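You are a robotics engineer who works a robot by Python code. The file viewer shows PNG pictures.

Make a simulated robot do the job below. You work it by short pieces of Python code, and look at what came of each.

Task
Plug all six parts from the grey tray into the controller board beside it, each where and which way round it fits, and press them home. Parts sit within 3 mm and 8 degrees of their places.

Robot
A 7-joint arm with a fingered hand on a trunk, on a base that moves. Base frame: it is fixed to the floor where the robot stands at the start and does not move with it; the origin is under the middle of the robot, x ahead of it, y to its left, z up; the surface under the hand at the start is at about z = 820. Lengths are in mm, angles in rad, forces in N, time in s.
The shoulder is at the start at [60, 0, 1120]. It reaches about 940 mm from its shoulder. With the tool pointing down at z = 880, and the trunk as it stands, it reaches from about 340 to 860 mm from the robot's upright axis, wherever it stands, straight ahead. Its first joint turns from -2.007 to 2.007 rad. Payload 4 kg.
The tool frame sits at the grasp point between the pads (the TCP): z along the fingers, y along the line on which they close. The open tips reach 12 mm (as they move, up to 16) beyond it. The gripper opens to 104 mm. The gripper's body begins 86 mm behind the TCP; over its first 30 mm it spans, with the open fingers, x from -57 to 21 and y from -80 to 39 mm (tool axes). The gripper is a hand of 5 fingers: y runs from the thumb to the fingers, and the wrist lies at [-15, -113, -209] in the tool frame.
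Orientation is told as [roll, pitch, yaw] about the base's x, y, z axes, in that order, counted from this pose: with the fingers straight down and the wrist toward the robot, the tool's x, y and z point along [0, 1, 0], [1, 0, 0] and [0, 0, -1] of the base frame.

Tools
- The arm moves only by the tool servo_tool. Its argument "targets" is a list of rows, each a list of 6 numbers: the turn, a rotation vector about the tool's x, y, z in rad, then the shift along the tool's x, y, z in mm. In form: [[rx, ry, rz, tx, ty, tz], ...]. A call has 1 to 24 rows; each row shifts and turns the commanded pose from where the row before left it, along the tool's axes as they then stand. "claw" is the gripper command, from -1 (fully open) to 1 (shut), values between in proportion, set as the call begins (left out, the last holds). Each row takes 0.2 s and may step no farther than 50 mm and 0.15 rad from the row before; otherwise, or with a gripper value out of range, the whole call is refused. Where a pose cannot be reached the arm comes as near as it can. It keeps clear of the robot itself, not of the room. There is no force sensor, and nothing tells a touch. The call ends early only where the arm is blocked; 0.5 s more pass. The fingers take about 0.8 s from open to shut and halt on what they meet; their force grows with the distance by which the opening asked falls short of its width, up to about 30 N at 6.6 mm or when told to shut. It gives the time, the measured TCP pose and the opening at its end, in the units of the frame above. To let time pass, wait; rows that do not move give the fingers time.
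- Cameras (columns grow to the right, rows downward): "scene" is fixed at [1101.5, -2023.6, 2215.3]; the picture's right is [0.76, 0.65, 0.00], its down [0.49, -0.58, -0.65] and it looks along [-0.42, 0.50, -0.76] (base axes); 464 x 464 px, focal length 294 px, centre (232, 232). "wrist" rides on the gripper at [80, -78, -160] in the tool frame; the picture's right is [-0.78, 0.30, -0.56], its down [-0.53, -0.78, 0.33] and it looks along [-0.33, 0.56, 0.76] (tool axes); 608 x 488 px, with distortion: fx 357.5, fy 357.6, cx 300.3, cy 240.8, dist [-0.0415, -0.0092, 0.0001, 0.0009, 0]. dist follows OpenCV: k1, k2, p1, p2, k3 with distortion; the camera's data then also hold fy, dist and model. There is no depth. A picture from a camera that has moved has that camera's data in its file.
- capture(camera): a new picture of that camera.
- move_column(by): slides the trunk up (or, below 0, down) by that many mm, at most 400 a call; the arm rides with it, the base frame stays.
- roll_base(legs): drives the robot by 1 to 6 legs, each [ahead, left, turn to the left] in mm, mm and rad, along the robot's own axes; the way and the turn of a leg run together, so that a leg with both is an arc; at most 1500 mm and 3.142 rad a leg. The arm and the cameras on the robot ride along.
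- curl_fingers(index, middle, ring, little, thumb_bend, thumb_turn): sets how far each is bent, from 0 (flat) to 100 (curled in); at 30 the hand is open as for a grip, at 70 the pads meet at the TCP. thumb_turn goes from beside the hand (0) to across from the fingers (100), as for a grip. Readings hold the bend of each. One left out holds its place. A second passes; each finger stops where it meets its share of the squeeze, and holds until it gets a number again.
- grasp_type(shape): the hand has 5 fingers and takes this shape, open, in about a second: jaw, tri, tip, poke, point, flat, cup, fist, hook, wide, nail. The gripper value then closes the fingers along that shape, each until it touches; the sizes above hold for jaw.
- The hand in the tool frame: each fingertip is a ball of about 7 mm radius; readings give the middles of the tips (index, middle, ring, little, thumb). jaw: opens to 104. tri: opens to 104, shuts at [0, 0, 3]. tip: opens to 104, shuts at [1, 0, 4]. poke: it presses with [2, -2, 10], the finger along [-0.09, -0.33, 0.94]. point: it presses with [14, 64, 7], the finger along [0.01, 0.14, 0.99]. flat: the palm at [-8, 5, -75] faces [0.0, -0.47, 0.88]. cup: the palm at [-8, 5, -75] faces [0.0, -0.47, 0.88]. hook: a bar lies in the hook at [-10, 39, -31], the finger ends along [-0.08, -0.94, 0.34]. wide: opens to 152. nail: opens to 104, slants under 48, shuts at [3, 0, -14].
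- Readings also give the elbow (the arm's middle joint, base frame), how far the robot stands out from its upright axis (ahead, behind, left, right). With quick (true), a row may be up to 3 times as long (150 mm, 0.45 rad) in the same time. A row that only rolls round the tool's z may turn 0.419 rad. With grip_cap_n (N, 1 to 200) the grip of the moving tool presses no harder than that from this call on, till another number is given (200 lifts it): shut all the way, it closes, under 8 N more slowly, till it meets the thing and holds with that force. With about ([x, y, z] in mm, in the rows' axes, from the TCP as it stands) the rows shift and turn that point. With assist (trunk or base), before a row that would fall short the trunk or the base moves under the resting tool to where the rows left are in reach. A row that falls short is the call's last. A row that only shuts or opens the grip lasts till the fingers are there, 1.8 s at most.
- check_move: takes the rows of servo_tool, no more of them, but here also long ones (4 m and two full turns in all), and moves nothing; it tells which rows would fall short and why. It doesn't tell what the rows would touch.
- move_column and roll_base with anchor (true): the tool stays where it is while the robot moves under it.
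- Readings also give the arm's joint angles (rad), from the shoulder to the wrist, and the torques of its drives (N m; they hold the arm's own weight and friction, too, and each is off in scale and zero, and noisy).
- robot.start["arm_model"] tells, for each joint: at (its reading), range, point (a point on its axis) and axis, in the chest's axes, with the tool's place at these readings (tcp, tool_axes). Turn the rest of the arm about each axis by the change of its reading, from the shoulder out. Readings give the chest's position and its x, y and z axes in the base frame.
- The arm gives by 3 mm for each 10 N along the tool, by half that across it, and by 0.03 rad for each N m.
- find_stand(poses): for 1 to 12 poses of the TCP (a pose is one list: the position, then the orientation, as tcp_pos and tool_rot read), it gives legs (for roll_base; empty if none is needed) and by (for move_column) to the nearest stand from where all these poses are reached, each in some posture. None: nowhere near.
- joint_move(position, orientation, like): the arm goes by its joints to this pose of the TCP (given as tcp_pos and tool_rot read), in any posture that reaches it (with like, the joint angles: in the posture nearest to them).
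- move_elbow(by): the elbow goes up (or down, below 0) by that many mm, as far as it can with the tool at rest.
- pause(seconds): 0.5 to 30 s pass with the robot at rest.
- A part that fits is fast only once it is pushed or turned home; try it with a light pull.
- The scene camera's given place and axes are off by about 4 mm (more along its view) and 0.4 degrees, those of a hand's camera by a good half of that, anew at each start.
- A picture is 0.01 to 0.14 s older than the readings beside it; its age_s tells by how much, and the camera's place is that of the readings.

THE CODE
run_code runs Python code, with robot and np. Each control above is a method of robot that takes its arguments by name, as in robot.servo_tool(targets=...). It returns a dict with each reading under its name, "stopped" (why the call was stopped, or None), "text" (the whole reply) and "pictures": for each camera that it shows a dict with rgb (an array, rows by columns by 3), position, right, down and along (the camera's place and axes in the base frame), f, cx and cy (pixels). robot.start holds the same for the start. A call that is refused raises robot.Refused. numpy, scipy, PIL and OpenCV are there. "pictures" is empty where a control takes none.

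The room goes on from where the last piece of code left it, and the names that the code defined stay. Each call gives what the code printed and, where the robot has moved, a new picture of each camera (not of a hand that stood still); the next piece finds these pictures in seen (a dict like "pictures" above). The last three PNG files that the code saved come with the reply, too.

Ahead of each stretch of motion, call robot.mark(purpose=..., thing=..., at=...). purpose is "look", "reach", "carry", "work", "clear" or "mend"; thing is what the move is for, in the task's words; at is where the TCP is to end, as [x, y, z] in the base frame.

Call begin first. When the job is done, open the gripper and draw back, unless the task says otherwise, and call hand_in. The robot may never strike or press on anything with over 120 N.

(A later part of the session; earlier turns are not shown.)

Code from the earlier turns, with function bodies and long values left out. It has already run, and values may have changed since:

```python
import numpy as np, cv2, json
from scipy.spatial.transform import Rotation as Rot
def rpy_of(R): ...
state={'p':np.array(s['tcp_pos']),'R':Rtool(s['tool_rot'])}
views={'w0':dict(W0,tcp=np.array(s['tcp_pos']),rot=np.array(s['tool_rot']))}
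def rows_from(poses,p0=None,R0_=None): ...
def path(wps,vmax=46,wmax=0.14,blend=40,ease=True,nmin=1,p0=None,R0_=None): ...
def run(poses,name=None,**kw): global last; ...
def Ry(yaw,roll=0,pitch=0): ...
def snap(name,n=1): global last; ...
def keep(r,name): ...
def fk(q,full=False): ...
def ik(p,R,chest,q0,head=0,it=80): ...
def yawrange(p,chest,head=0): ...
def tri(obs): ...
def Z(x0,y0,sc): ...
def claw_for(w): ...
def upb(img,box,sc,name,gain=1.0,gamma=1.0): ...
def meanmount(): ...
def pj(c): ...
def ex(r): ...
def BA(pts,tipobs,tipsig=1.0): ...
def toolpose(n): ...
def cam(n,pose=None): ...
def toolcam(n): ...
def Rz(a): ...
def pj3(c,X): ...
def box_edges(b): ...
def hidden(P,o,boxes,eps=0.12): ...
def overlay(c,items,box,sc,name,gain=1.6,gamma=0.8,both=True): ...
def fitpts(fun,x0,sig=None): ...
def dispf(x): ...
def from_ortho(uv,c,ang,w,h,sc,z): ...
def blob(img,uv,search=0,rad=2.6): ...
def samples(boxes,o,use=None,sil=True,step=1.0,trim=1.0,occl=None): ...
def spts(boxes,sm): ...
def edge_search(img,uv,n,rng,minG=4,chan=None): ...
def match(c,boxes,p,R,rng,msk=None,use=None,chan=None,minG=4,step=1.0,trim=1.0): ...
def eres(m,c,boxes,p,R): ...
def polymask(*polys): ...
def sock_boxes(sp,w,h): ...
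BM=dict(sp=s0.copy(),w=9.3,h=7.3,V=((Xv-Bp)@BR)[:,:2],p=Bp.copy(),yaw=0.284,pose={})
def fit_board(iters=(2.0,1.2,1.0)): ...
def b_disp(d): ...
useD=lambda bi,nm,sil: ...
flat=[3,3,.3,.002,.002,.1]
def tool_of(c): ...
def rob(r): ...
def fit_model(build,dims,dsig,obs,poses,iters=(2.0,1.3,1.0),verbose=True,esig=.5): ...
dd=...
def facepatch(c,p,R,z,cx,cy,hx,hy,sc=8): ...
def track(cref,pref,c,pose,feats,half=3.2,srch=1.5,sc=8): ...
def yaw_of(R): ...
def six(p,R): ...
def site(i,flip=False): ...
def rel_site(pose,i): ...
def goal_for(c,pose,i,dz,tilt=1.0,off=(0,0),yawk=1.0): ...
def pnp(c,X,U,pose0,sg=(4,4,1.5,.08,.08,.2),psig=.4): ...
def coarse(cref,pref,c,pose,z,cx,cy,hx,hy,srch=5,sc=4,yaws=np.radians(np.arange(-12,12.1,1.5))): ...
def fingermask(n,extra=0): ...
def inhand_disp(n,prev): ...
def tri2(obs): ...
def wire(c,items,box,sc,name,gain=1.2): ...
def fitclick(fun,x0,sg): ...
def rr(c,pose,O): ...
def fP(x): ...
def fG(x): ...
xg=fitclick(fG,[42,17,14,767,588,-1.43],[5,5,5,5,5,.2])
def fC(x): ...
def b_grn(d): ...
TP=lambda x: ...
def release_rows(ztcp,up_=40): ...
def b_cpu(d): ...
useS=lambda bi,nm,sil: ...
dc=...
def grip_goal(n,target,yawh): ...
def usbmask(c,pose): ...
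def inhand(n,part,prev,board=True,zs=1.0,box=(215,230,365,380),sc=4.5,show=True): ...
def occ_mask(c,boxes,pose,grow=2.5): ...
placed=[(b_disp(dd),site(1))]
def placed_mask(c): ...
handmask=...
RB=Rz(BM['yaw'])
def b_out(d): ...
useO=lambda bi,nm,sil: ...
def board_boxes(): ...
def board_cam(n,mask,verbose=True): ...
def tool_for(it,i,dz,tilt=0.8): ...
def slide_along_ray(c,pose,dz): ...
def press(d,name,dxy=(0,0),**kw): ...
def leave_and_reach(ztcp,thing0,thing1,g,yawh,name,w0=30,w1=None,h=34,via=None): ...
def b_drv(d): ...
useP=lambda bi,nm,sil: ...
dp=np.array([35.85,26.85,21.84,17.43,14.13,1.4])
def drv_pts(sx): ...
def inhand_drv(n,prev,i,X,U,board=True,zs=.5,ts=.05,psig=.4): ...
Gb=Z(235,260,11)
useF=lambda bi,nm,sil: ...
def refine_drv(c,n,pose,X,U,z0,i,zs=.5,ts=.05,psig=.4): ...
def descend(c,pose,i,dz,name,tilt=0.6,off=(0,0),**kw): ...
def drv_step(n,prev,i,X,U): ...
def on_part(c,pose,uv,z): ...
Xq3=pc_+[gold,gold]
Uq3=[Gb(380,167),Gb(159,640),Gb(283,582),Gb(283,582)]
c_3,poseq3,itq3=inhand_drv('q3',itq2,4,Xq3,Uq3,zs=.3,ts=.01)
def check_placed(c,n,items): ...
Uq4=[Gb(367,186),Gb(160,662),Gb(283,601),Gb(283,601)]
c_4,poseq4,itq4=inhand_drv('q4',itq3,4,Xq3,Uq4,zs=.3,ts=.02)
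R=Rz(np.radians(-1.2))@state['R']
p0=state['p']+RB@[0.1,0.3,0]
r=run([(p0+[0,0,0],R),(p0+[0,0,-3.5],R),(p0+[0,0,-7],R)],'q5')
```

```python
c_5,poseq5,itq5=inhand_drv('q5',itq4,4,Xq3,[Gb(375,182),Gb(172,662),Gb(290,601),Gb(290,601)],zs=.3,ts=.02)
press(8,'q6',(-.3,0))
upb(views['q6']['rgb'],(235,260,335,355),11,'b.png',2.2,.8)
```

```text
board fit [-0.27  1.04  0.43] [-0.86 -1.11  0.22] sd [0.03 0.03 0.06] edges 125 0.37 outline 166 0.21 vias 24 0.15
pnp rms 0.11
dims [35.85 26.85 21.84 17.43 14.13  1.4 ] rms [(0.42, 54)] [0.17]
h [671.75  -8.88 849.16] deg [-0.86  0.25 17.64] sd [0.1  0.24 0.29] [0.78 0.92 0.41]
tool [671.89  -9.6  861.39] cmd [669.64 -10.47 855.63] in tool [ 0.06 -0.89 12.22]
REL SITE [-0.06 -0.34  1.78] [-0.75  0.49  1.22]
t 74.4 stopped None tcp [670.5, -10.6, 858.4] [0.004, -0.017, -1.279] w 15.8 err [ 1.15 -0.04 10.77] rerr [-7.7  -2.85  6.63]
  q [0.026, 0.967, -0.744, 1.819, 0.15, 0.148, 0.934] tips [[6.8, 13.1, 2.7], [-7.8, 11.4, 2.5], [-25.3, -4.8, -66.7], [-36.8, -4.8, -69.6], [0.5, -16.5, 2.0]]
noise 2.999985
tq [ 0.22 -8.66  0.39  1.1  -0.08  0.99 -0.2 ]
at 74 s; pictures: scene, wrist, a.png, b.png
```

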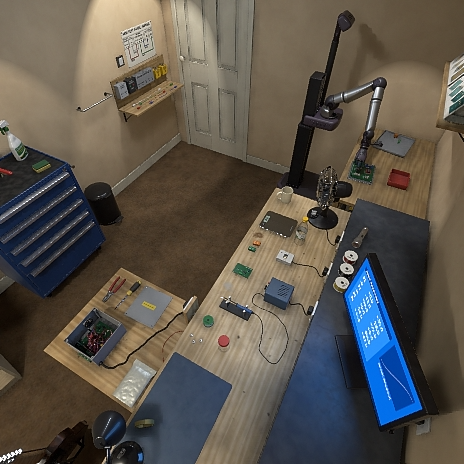

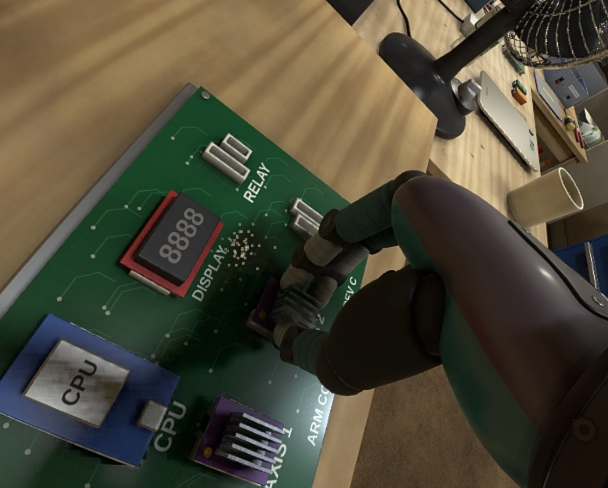

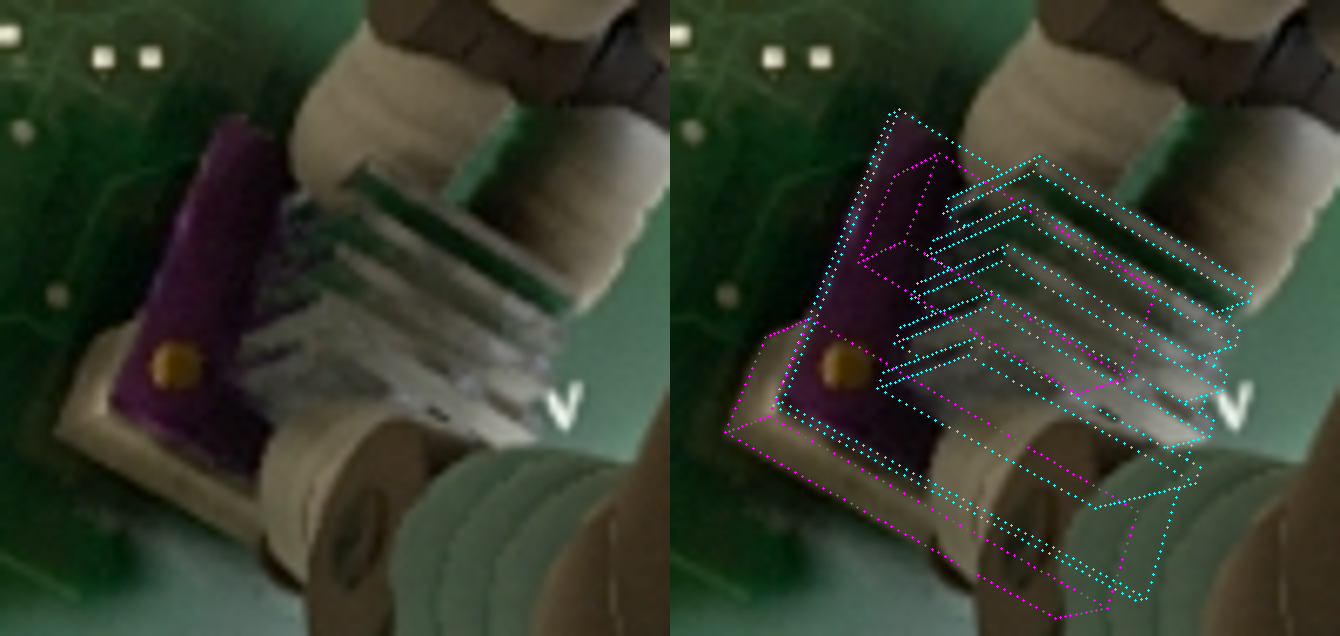

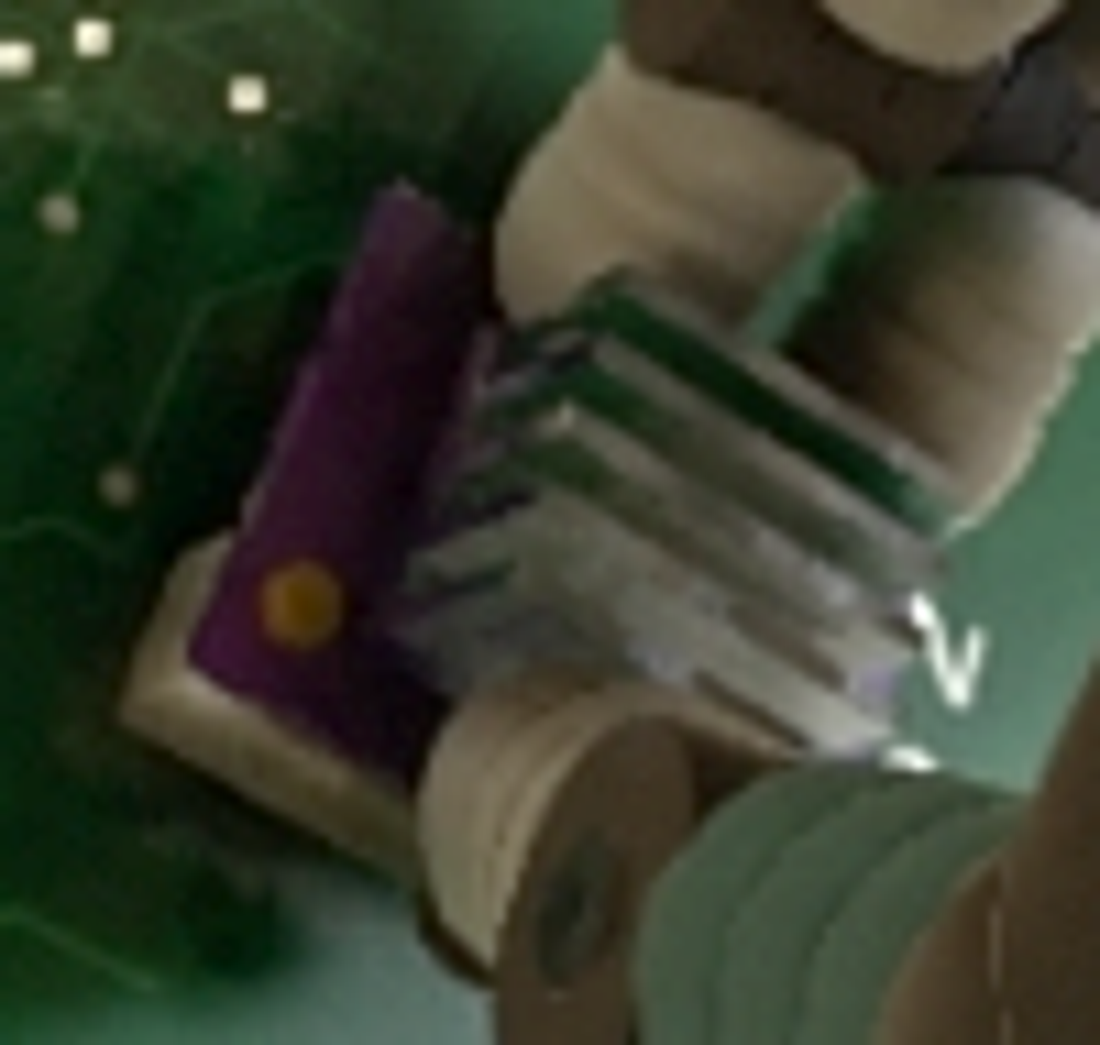

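```python
c_6,poseq6,itq6=inhand_drv('q6',itq5,4,Xq3,[Gb(397,176),Gb(183,662),Gb(301,604),Gb(301,604)],zs=1.0,ts=.02)
pl_all=list(placed)
BC={'q3':c_3,'q4':c_4,'q5':c_5,'q6':c_6}
placed=pl_all[:2]
for n in('p0','p1','p2'):
    c0=cam(n); BC[n]=board_cam(n,handmask|fingermask(n,4)|placed_mask(c0))
for n in('p3','p6'):
    c0=cam(n); BC[n]=board_cam(n,handmask|fingermask(n,4)|placed_mask(c0)|occ_mask(c0,b_drv(dp),(site(3)[0]+[0,0,11.5*(n=='p3')],site(3)[1]),3))
placed=pl_all
def multi(nm,build,d,use,i,names,sg=[1,1,3,.06,.06,.03]):
    sp,sR=site(i); obs=[]
    for n in names:
        mk=handmask|fingermask(n,2)
        if nm=='cpu': mk=mk|usbmask(BC[n],(sp,sR))
        obs.append(dict(c=BC[n],k=nm,use=use,mask=mk))
    _,P,M=fit_model(build,d,[1e-3]*len(d),obs,{nm:(six(sp,sR),sg)},iters=(2,1.3,1)); print(nm,'REL',*rel_site(P[nm],i)); return P[nm]
pc1=multi('cpu',b_cpu,dc,useS,0,['q3','q5','q6','p0','p1','p2'])
pd1=multi('disp',b_disp,dd,useD,1,['q3','q6','p3','p6','p1'])
its=[(b_cpu(dc)+board_boxes()[:0],*site(0),(0,255,255)),(b_disp(dd),*site(1),(0,255,255))]
overlay(BC['p1'],its,(445,50,515,140),9.5,'a.png',1.6)
overlay(BC['p6'],its,(320,370,415,488),7,'b.png',1.6)
```

```text
board fit [ 0.92  1.07 -0.18] [-1.02 -0.81  0.65] sd [0.03 0.03 0.06] edges 119 0.39 outline 165 0.22 vias 21 0.16
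pnp rms 0.16
dims [35.85 26.85 21.84 17.43 14.13  1.4 ] rms [(0.27, 64)] [0.09]
h [671.68  -9.05 847.1 ] deg [-2.12 -1.32 16.7 ] sd [0.18 0.46 0.79] [0.78 0.97 0.41]
tool [672.16 -10.11 858.43] cmd [669.35 -10.56 847.63] in tool [-0.18 -1.35 11.3 ]
REL SITE [-0.18 -0.48 -0.28] [-2.41 -0.66  0.29]
board fit [ 0.48  3.1  -2.29] [-3.24  1.33  1.41] sd [0.38 0.39 0.35] edges 442 0.5 outline 350 0.23 vias 6 0.5
board fit [ 0.2   2.86 -3.04] [-4.76  1.97  1.44] sd [0.38 0.4  0.3 ] edges 464 0.5 outline 364 0.33 vias 3 0.37
board fit [-0.    3.66 -2.26] [-2.95  2.54  2.02] sd [0.38 0.4  0.33] edges 460 0.51 outline 350 0.3 vias 5 0.49
board fit [0.95 0.03 0.3 ] [1.29 1.62 1.22] sd [0.04 0.05 0.09] edges 177 0.39 outline 120 0.15 vias 10 0.15
board fit [1.03 0.24 0.29] [-0.29  0.01  0.77] sd [0.04 0.03 0.08] edges 152 0.4 outline 118 0.17 vias 10 0.12
dims [57.78 36.   27.68 21.62  9.08  6.11] rms [(0.49, 357), (0.48, 345), (0.46, 342), (0.46, 242), (0.42, 260), (0.5, 254)] []
cpu [716.42  77.82 847.36] deg [-1.69 -0.36 16.86] sd [0.01 0.01 0.03] [0.08 0.07 0.03]
cpu REL [ 0.01  0.09 -0.03] [-1.72  0.13  0.45]
dims [31.71 45.65 23.23 39.28  9.15] rms [(0.34, 385), (0.34, 379), (0.46, 198), (0.45, 173), (0.59, 313)] []
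disp [739.42   9.47 847.92] deg [ 0.88 -0.55 16.42] sd [0.01 0.02 0.03] [0.12 0.12 0.05]
disp REL [-0.28  0.06  0.54] [ 0.69 -0.78  0.01]
at 74 s; pictures: a.png, b.png
```

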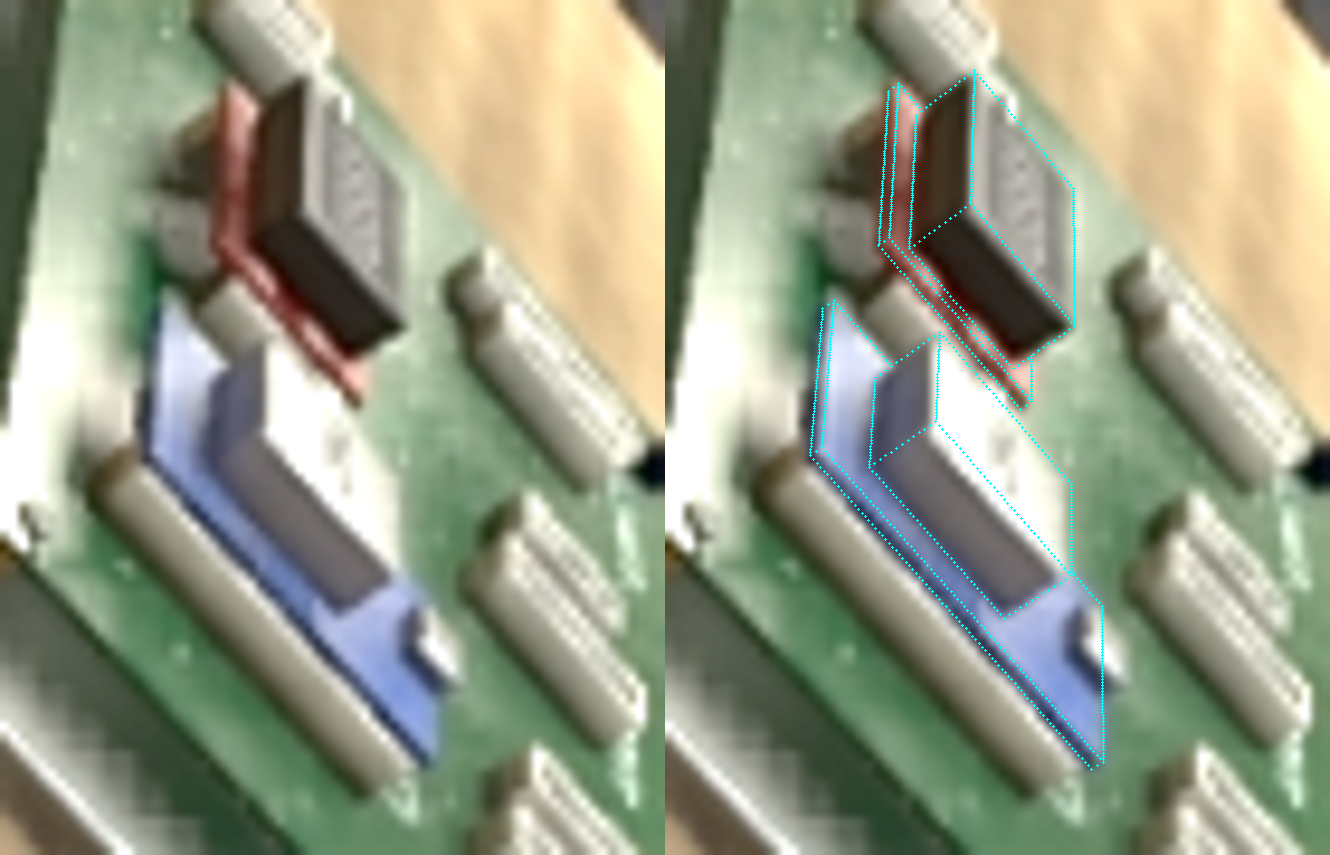

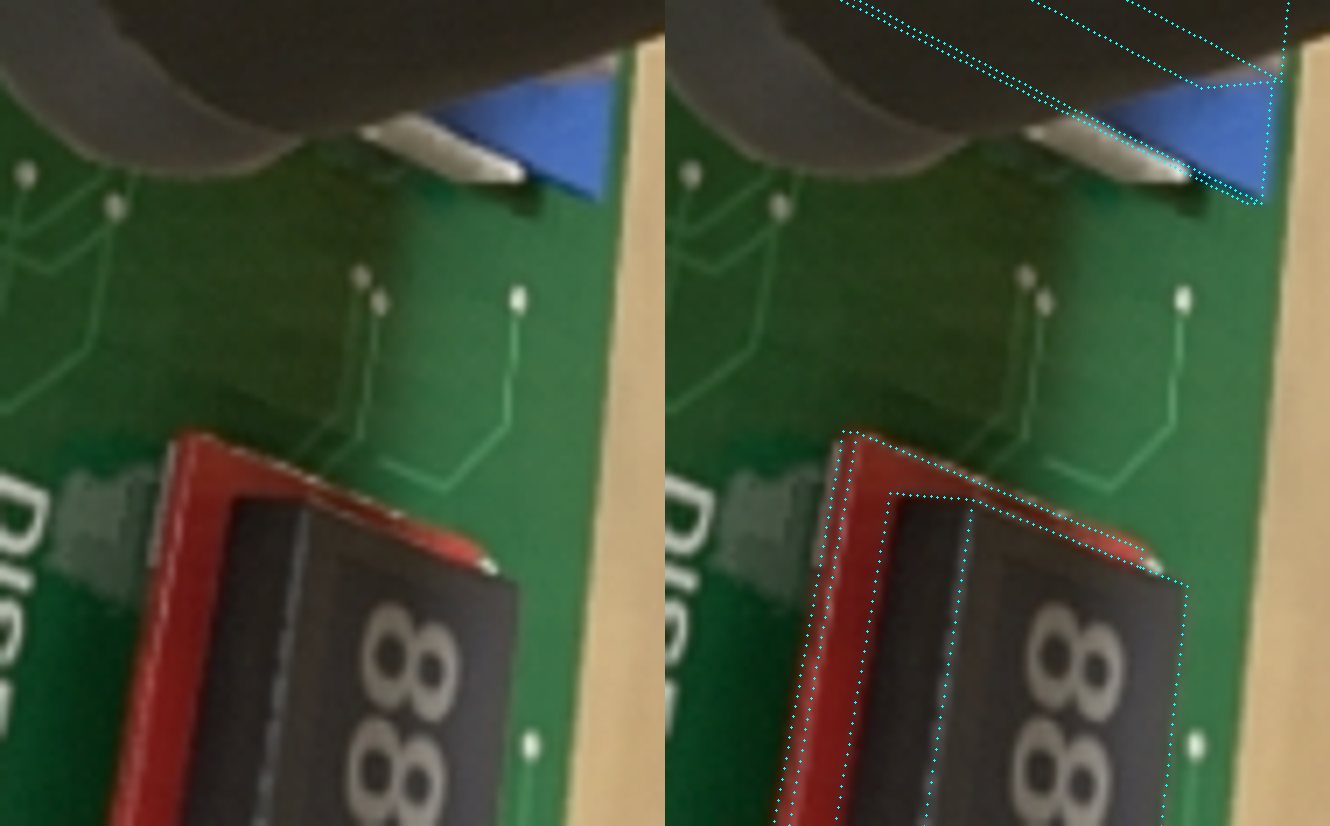

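```python
placed.append(([(0,0,dp[0],dp[1],-1.6,0),(0,0,dp[2],dp[3],0,dp[4])],site(4)))
g=np.r_[xg[3:5],845.4]; yawh=xg[5]+np.pi/2; print(np.degrees(yawh))
y0=rpy_of(state['R'])[2]
r=leave_and_reach(858.5,"far driver module","terminal block",g,yawh,'g0',w0=28)
v,_=snap('g0',6); Cg=cam('g0')
overlay(Cg,[(b_grn(xg),*TP(xg[3:6]),(255,0,255))],(195,260,325,390),5,'a.png',2)
upb(views['c1']['rgb'],(180,180,272,258),12,'b.png',1.5)
upb(views['q1']['rgb'],(228,88,300,168),12,'c.png',1.5)
```

```text
8.188770545023777
16 every row is in reach
fingertips at the last pose, as now bent (base frame): [[777.0, 598.0, 877.0], [778.0, 582.0, 878.0], [766.0, 563.0, 946.0], [767.0, 551.0, 950.0], [751.0, 586.0, 878.0]]
t 75.5 stopped None tcp [668.8, -10.6, 874.3] [-0.002, -0.01, -1.28] w 27.4 err [-0.55 -0.04  1.8 ] rerr [-2.69  4.89  5.58]
  q [0.012, 0.922, -0.764, 1.836, 0.138, 0.18, 0.92] tips [[7.6, 20.6, 4.0], [-9.1, 20.6, 2.8], [-24.5, -7.2, -57.8], [-37.0, -6.7, -66.5], [-0.4, -21.5, 3.3]]
t 79.9 stopped None tcp [767.5, 589.2, 879.8] [-0.005, -0.003, 0.146] w 27.1 err [0.23 0.95 0.4 ] rerr [-4.52 -3.69  3.07]
  q [-0.67, 0.93, -0.389, 1.477, -0.126, 0.206, 0.688] tips [[9.3, 20.9, 4.4], [-9.2, 20.1, 4.1], [-24.6, -6.4, -54.9], [-35.6, -7.9, -61.4], [-0.4, -21.5, 3.3]]
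noise 5.5079327
noise 1.1292185
at 80 s; pictures: scene, wrist, a.png, b.png, c.png
```

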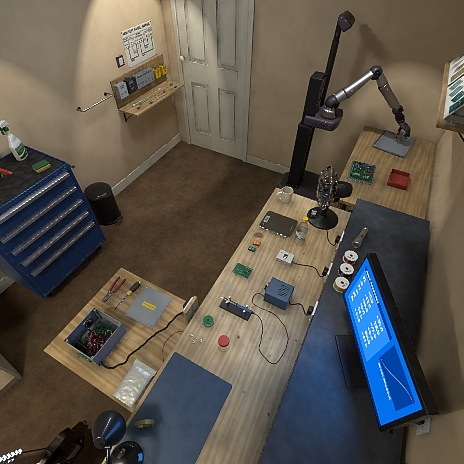

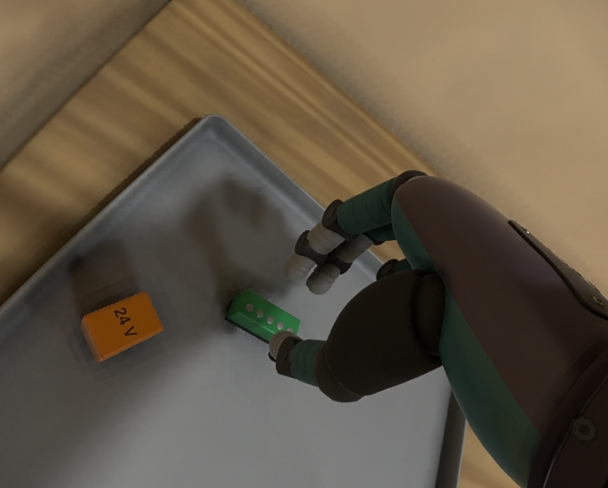

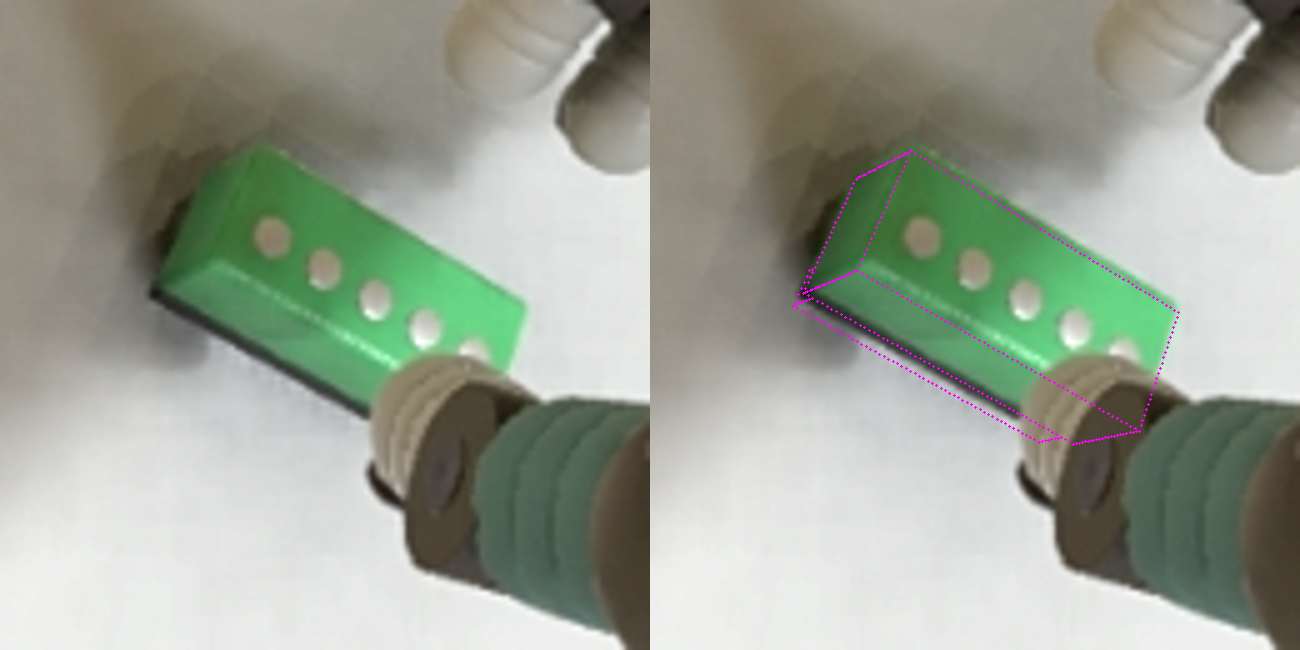

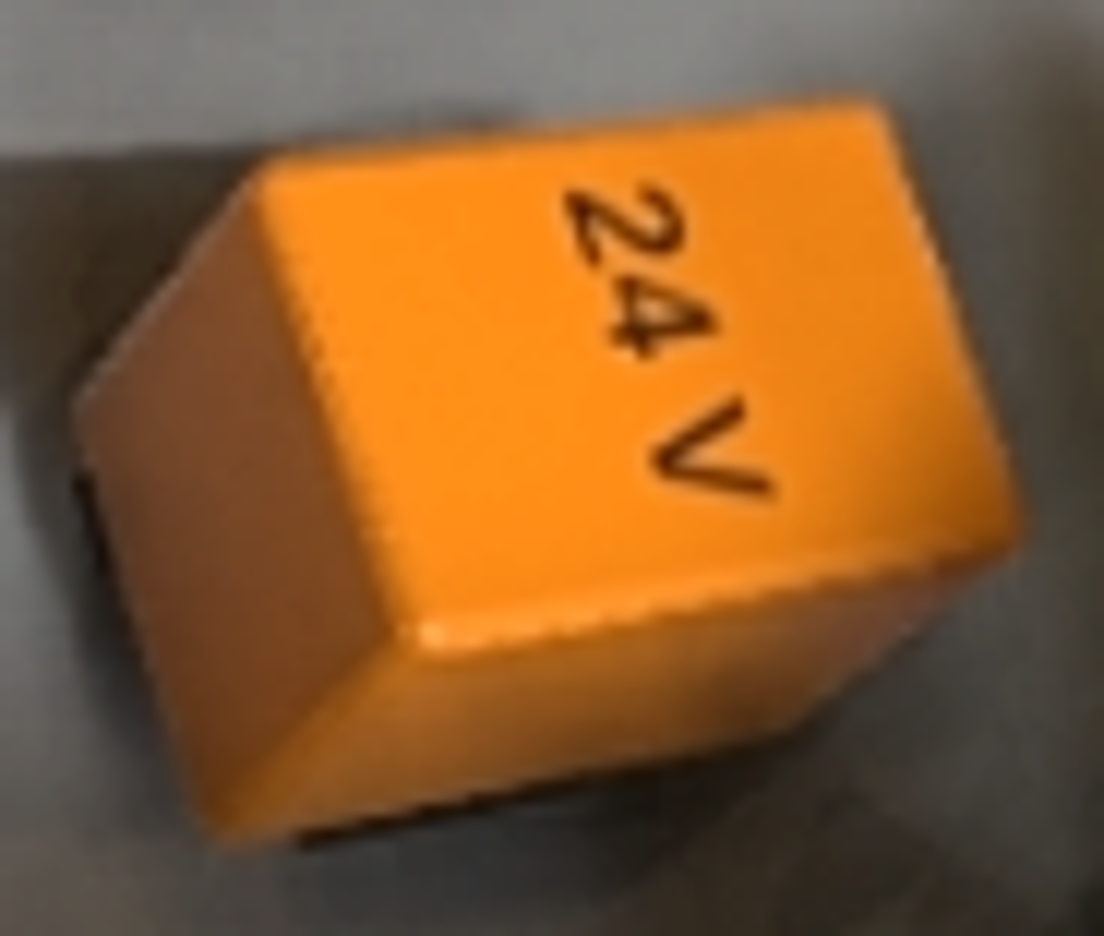

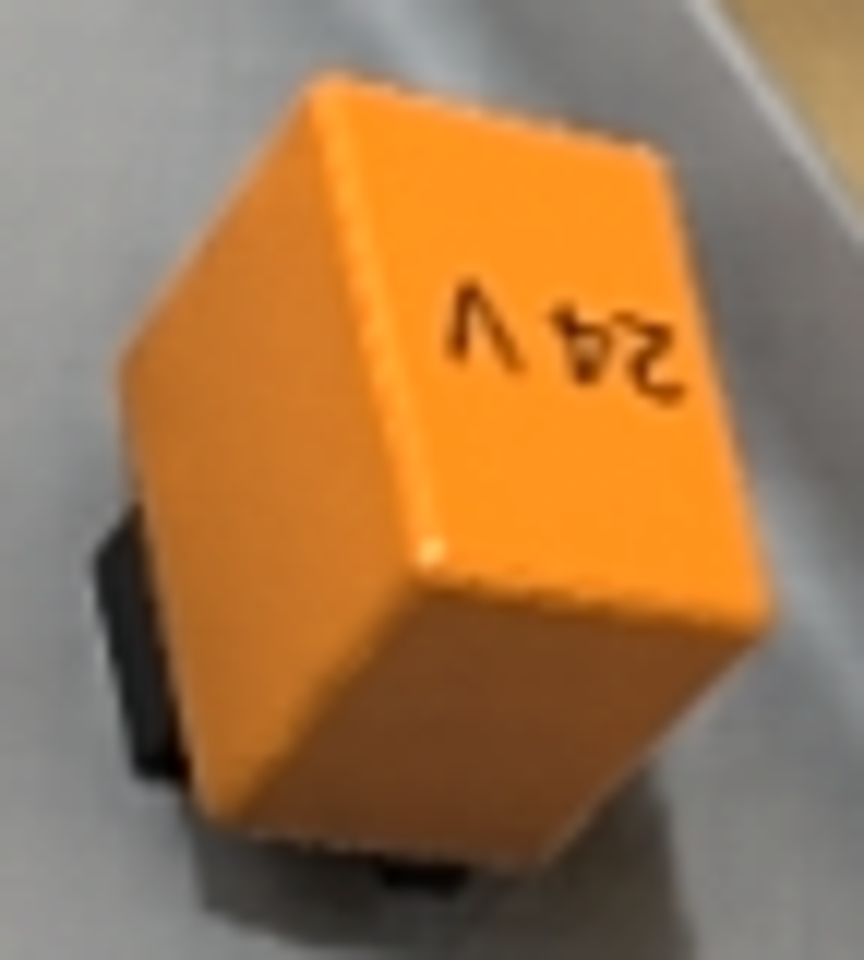

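```python
def b_g(d): return [(0,0,d[0],d[1],d[3],d[2])]
useG=lambda bi,nm,sil: sil
PG=np.r_[xg[3:5],832.6,0,0,xg[5]]
vs=['d0','d1','q0','q1','g0']
dg,PGs,M=fit_model(b_g,[41.1,16.05,13.8,-1.2],[1,1,1,.5],[dict(c=cam(n),k=n,use=useG,mask=fingermask(n)) for n in vs],{n:(PG,flat) for n in vs},iters=(2.5,1.5,1.2,1))
def screw_px(c,u,rad=5.5):
    img=c['rgb'].astype(float); f=(img[...,0]+5)/(img[...,1]+5); x,y=u
    for _ in range(5):
        x0,y0=int(round(x))-8,int(round(y))-8; w=f[y0:y0+17,x0:x0+17]; jj,ii=np.meshgrid(np.arange(17)+x0,np.arange(17)+y0); d2=(jj-x)**2+(ii-y)**2
        ins=np.median(w[d2<4]); out=np.percentile(w[(d2>rad**2*.8)&(d2<rad**2*1.5)],30)
        ww=np.clip((w-out)/(ins-out)*2-.5,0,1)*(d2<rad**2); x,y=(ww*jj).sum()/ww.sum(),(ww*ii).sum()/ww.sum()
    return np.array([x,y])
for n in vs:
    c=cam(n); X=np.array([(k*7.55,-1.7,dg[2]+.5) for k in range(-2,3)]); u=pj3(c,X@PGs[n][1].T+PGs[n][0])
    print(n,np.array([on_part(c,PGs[n],screw_px(c,w),dg[2]+.5)[:2] for w in u]).round(2).tolist())
pt,Rt=toolpose('g0'); print('tool',pt)
yawh=yaw_of(PGs['g0'][1])+np.pi/2
g=PGs['g0'][0]-Ry(yawh)@[0.0,-.8,0]; g[2]=845.3
gp,gR=grip_goal('g0',g,yawh); print(g,gp,np.degrees(yawh))
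ps=path([(gp+[0,0,12],gR)],vmax=16,ease=False)+[(gp+[0,0,4],gR),(gp,gR)]
r=run(ps,'g1',claw=claw_for(24))
v,_=snap('g1',6); Cr=cam('g1')
_,Pr,M=fit_model(b_g,dg,[1e-3]*4,[dict(c=Cr,k='r',use=useG,mask=fingermask('g1'))],{'r':(six(*PGs['g0']),[3,3,.3,.002,.002,.006])},iters=(3,2,1.2,1))
pt,Rt=toolpose('g1'); itg=(Rt.T@(Pr['r'][0]-pt),Rt.T@Pr['r'][1]); print('tool',pt,'in tool',itg[0])
overlay(Cr,[(b_g(dg),*Pr['r'],(255,0,255))],(235,245,345,360),6,'a.png',2)
```

```text
dims [41.41 16.56 13.7  -0.81] rms [(0.3, 201), (0.23, 202), (0.19, 195), (0.26, 176), (0.21, 157)] []
d0 [767.34 588.32 832.25] deg [ -0.06   0.01 -82.4 ] sd [0.14 0.25 0.24] [0.11 0.11 0.13]
d1 [766.95 588.2  832.8 ] deg [  0.01  -0.02 -82.09] sd [0.25 0.06 0.21] [0.11 0.11 0.15]
q0 [766.75 588.5  832.86] deg [ -0.02   0.13 -81.87] sd [0.03 0.25 0.25] [0.11 0.11 0.11]
q1 [767.7  588.95 832.89] deg [  0.     0.01 -82.15] sd [0.04 0.27 0.27] [0.11 0.11 0.1 ]
g0 [768.1  588.58 832.33] deg [  0.01  -0.04 -81.48] sd [0.23 0.18 0.25] [0.11 0.11 0.19]
d0 [[-15.29, -1.91], [-7.72, -1.88], [-0.24, -1.87], [7.3, -1.84], [14.77, -1.76]]
d1 [[-15.05, -1.58], [-7.53, -1.61], [-0.04, -1.57], [7.5, -1.62], [14.98, -1.59]]
q0 [[-15.28, -1.88], [-7.75, -1.93], [-0.25, -1.97], [7.23, -1.95], [14.72, -2.03]]
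q1 [[-16.75, -1.95], [-9.22, -1.95], [-1.69, -1.99], [5.84, -1.96], [13.33, -1.96]]
g0 [[-14.91, -1.47], [-7.29, -1.6], [0.28, -1.74], [8.08, -2.16], [15.18, -4.44]]
tool [767.23 589.12 879.65]
[768.89 588.7  845.3 ] [768.93 587.82 845.05] 8.516826844340551
t 81.2 stopped None tcp [768.8, 587.8, 845.8] [-0.003, -0.001, 0.155] w 25.9 err [-0.13 -0.02  0.75] rerr [-2.81 -1.44  6.35]
  q [-0.661, 1.007, -0.386, 1.459, -0.117, 0.15, 0.695] tips [[9.9, 19.4, 4.2], [-8.9, 18.9, 4.6], [-24.6, -6.4, -54.9], [-36.3, -8.6, -61.3], [-0.2, -19.0, 2.6]]
noise 1.8033164
noise 2.878187
dims [41.41 16.56 13.7  -0.81] rms [(0.2, 138)] []
r [767.59 589.07 832.39] deg [  0.04  -0.01 -81.82] sd [0.12 0.08 0.2 ] [0.11 0.11 0.16]
tool [768.95 587.68 845.19] in tool [ 1.65 -1.13 12.79]
at 81 s; pictures: scene, wrist, a.png
```

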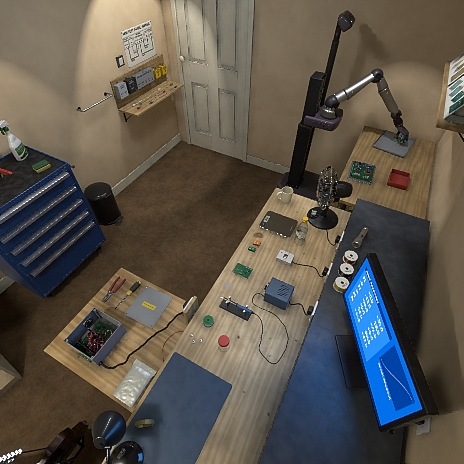

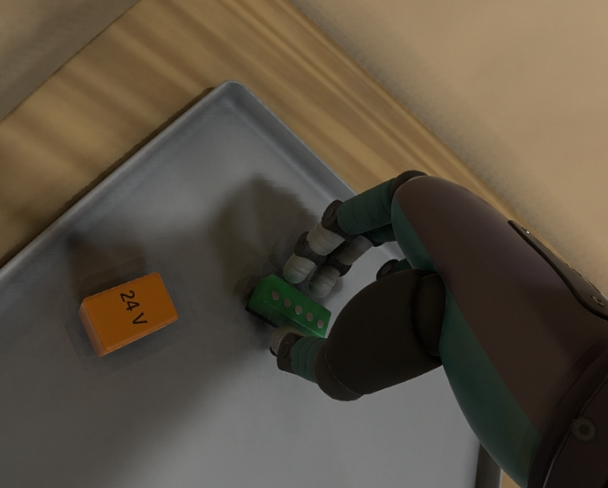

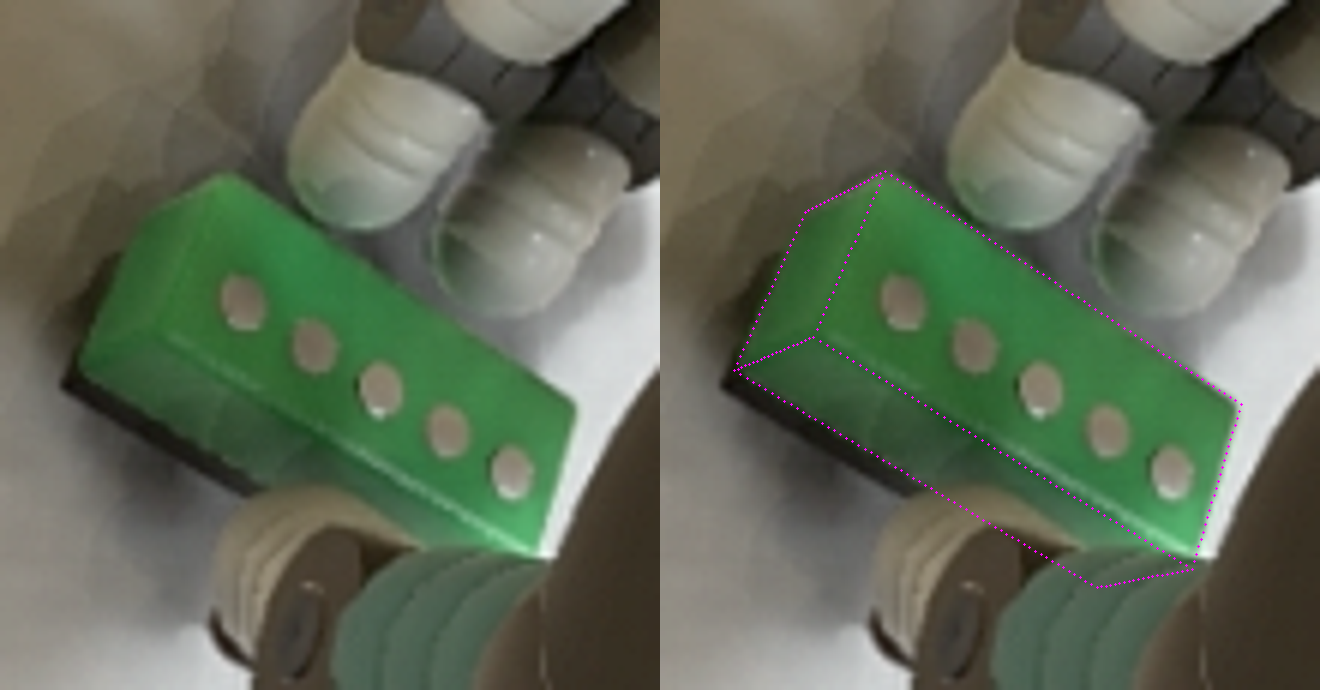

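```python
R=state['R']; g=state['p'].copy()
r=run([(g,R)]*3,claw=1.0,grip_cap_n=12)
spL,sRL=site(5)
robot.mark(purpose="carry",thing="terminal block",at=(spL+[0,0,13]).tolist())
r=run([(g+[0,0,6],R),(g+[0,-2,22],R),(g+[0,-6,42],R)],'g2')
SCR=np.array([(k*7.52,-1.97,dg[2]+1.05) for k in range(-2,3)])
def inhand_g(n,prev,board=True,zs=.5,ts=.04):
    fm=fingermask(n)
    if board:
        c0=cam(n); p,R=tool_of(c0); pose=(p+R@prev[0],R@prev[1])
        c=board_cam(n,occ_mask(c0,b_grn([41.4,16.6,13.7]),pose,2.5)|handmask|fingermask(n,4)|placed_mask(c0))
    else: c=cam(n)
    p,R=tool_of(c); pose=(p+R@prev[0],R@prev[1]); z0=pose[0][2]
    for k in range(2):
        u=pj3(c,SCR@pose[1].T+pose[0]); U=np.array([screw_px(c,w) for w in u]); fd=cv2.dilate(fingermask(n,-2),np.ones((7,7),np.uint8))
        ok=np.array([np.isfinite(w).all() and not fd[int(w[1]),int(w[0])] for w in U])
        if k==0: pose=pnp(c,SCR[ok],U[ok],pose,sg=(4,4,.3,.005,.005,.2))
        x=six(*pose); x[2]=z0
        _,P3,M=fit_model(b_g,dg,[1e-3]*4,[dict(c=c,k='h',use=useG,mask=fm,pts=(SCR[ok],U[ok]),psig=.2)],{'h':(x,[3,3,zs,ts,ts,.1])},iters=(2.5,1.5,1.2,1),verbose=k==1); pose=P3['h']
    it=(R.T@(pose[0]-p),R.T@pose[1]); print('tool',p,'cmd',state['p'],'in tool',it[0],'screws',ok.sum())
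    items=[(b_g(dg),*pose,(0,255,255))]
    if board: print('REL SITE',*rel_site(pose,5)); items.append((board_boxes(),BM['p'],Rz(BM['yaw']),(255,0,255)))
    overlay(c,items,(225,255,345,360),5.6,'a.png',2.0)
    return c,pose,it
c,pose,itg1=inhand_g('g1',itg,board=False,zs=.3,ts=.002)
c,pose,itg2=inhand_g('g2',itg1,board=False)
```

```text
t 82.9 stopped None tcp [768.7, 587.9, 845.8] [-0.004, -0.001, 0.155] w 14.7 err [-0.23  0.08  0.75] rerr [-3.8  -1.59  6.35]
  q [-0.661, 1.007, -0.386, 1.459, -0.117, 0.15, 0.695] tips [[8.0, 13.4, 3.9], [-8.9, 12.7, 3.3], [-24.8, -5.6, -62.9], [-35.5, -6.5, -68.4], [0.2, -14.4, 2.2]]
t 84.1 stopped None tcp [768.2, 582.0, 887.1] [-0.004, -0.001, 0.155] w 14.7 err [-0.73  0.18  0.05] rerr [-3.8  -1.59  6.35]
  q [-0.646, 0.908, -0.372, 1.485, -0.129, 0.211, 0.656] tips [[8.0, 13.4, 3.9], [-8.9, 12.7, 3.3], [-25.6, -5.7, -64.6], [-37.2, -5.5, -70.3], [0.2, -14.4, 2.2]]
noise 1.090379
pnp rms 0.08
dims [41.41 16.56 13.7  -0.81] rms [(0.19, 138)] [0.1]
h [767.58 589.08 832.43] deg [  0.04   0.1  -81.82] sd [0.11 0.08 0.19] [0.11 0.11 0.15]
tool [768.95 587.68 845.19] cmd [768.93 581.82 887.05] in tool [ 1.66 -1.14 12.75] screws 5
pnp rms 0.07
dims [41.41 16.56 13.7  -0.81] rms [(0.18, 85)] [0.07]
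h [767.88 583.43 873.9 ] deg [ -0.54   1.91 -82.33] sd [0.16 0.12 0.27] [0.3  0.37 0.24]
tool [768.56 582.61 886.91] cmd [768.93 581.82 887.05] in tool [ 0.97 -0.54 13.  ] screws 4
at 84 s; pictures: scene, wrist, a.png
```

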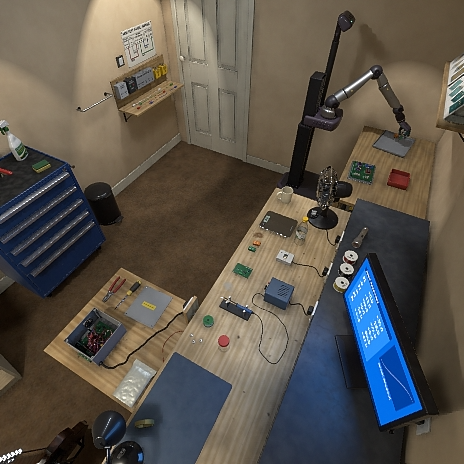

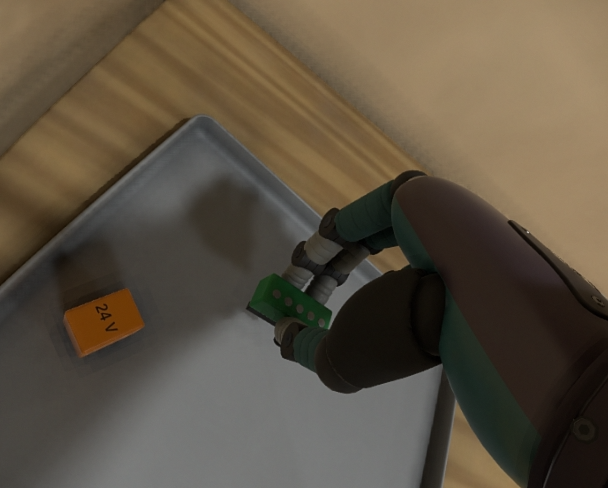

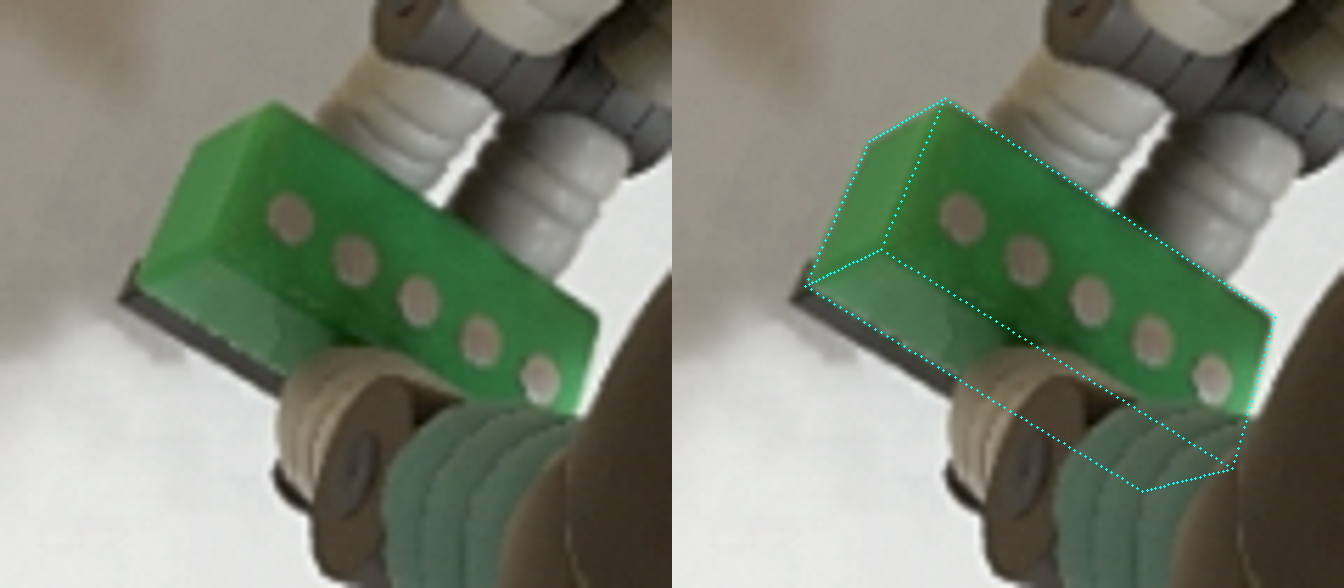

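```python
r=robot.roll_base(legs=[[0,-115,0]]); last=r
print(r['stopped'],r['tcp_pos'],r['tool_rot'],r['robot x, y, heading'],r['fingertips'])
snap('g3',2); pt,Rt=toolpose('g3'); p2_,R2_=toolpose('g2')
dR=Rz(Rot.from_matrix(Rt@R2_.T).as_rotvec()[2])
state['p']=pt+dR@(state['p']-p2_); state['R']=dR@state['R']; print(state['p'],rpy_of(state['R']))
gp,gR=tool_for(itg2,5,11.5); gp=gp-[0.6,0,0.4]; print(gp,np.degrees(rpy_of(gR)))
p0=state['p'].copy(); y0=rpy_of(state['R'])[2]; y1=rpy_of(gR)[2]
pa=p0+[-10,-60,30]; pb=gp+[0,18,45]
ps=path([(pa,Ry(y0+.2)),(pb,Ry(y1-.05)),(gp+[0,0,10],gR)],blend=30)+[(gp+[0,0,3],gR),(gp,gR)]
t=robot.check_move(targets=rows_from(ps))['text']; print(len(ps),t)
if t.startswith('every'):
    r=run(ps,'g4'); print('tq',r['joint torques'])
    c_4,poseg4,itg4=inhand_g('g4',itg2)
```

```text
None [792.6, 466.9, 888.4] [-0.005, -0.001, 0.154] [199.8, 140.1, 0.191] [[8.0, 13.4, 3.9], [-8.9, 12.7, 3.3], [-25.6, -5.7, -64.6], [-37.2, -5.5, -70.3], [0.2, -14.4, 2.2]]
noise 1.2569366
[792.69 466.12 888.03] [0.   0.   0.15]
[690.5  -70.61 871.5 ] [  0.    -1.56 107.6 ]
17 every row is in reach
fingertips at the last pose, as now bent (base frame): [[681.0, -59.0, 869.0], [697.0, -54.0, 870.0], [718.0, -68.0, 938.0], [730.0, -65.0, 943.0], [697.0, -83.0, 871.0]]
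t 90.3 stopped None tcp [691.0, -69.9, 873.4] [-0.001, -0.023, 1.883] w 11.9 err [0.5  0.71 1.9 ] rerr [-3.74 -2.26  5.03]
  q [1.267, 1.328, 1.037, 1.145, -0.49, 1.518, -2.094] tips [[8.0, 13.4, 3.9], [-8.7, 13.3, 4.3], [-25.1, -4.1, -65.0], [-37.6, -4.5, -70.7], [-0.4, -13.3, 2.8]]
noise 1.9049006
tq [-1.09, -20.66, 6.04, -1.96, 0.78, 0.41, 0.01]
board fit [ 1.54 -0.06  0.45] [-0.56 -0.28  1.38] sd [0.05 0.05 0.12] edges 71 0.28 outline 240 0.24 vias 9 0.15
pnp rms 0.05
dims [41.41 16.56 13.7  -0.81] rms [(0.19, 89)] [0.08]
h [691.83 -71.36 860.03] deg [ 0.08 -0.54 18.17] sd [0.1  0.19 0.28] [0.37 0.31 0.24]
tool [692.38 -70.87 874.02] cmd [690.5  -70.61 871.5 ] in tool [ 0.67 -0.63 13.97] screws 3
REL SITE [ 1.46 -0.73 12.65] [-0.08 -0.54  1.76]
at 90 s; pictures: scene, wrist, a.png
```

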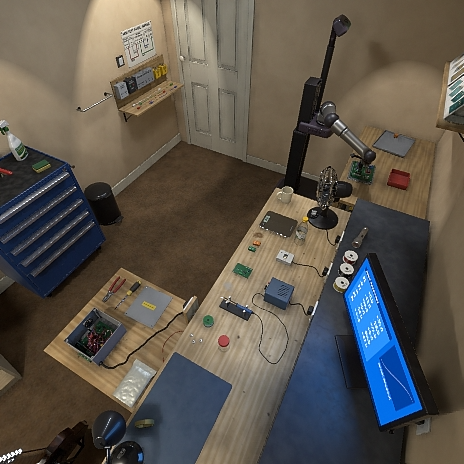

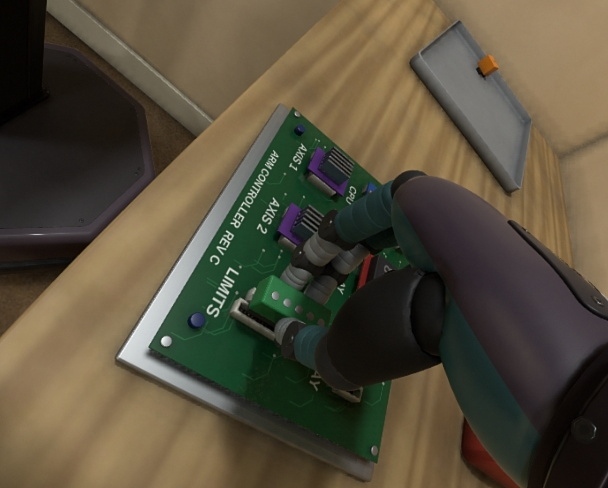

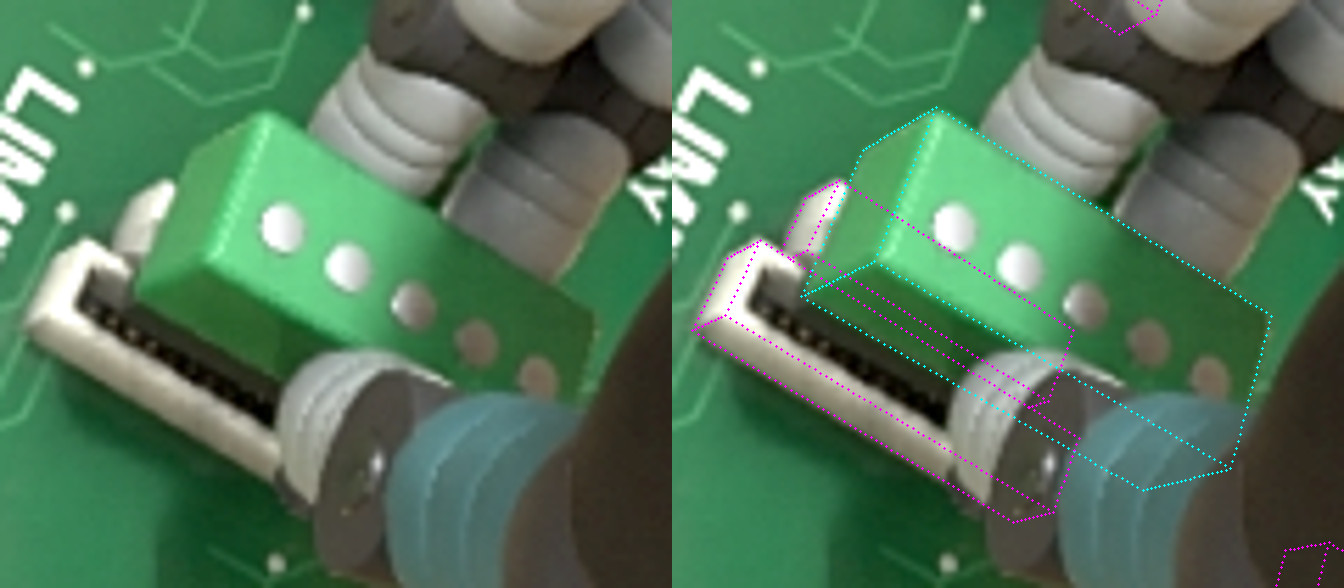

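```python
pose=slide_along_ray(c_4,poseg4,0.35); print(rel_site(pose,5))
descend(c_4,pose,5,3.2,'g5',off=(-.2,0))
c_5,poseg5,itg5=inhand_g('g5',itg4)
```

```text
(array([ 1.29, -0.9 , 13.  ]), array([-0.08, -0.54,  1.76]))
t 91.7 stopped None tcp [690.5, -69.9, 866.7] [-0.002, -0.023, 1.858] w 12.3 err [1.63 0.28 5.  ] rerr [-2.78 -8.76 10.67]
  q [1.276, 1.335, 1.03, 1.157, -0.487, 1.491, -2.082] tips [[7.4, 12.6, 3.5], [-9.1, 13.3, 3.1], [-25.1, -4.1, -65.0], [-37.6, -4.5, -70.7], [-0.4, -13.3, 2.8]]
noise 2.4230893
tq [ -2.11 -16.95   4.56  -1.4    0.35   0.11  -0.15]
board fit [0.61 0.18 0.01] [-0.46  1.87 -0.12] sd [0.05 0.05 0.13] edges 47 0.28 outline 244 0.23 vias 5 0.11
pnp rms 0.23
dims [41.41 16.56 13.7  -0.81] rms [(0.29, 88)] [0.11]
h [690.84 -71.09 852.97] deg [-0.67 -2.41 16.99] sd [0.1  0.18 0.27] [0.37 0.3  0.25]
tool [690.87 -70.7  866.81] cmd [688.87 -70.18 861.7 ] in tool [ 0.13 -0.69 13.83] screws 4
REL SITE [ 0.59 -0.18  5.58] [-1.34 -2.12  0.58]
at 92 s; pictures: scene, wrist, a.png
```

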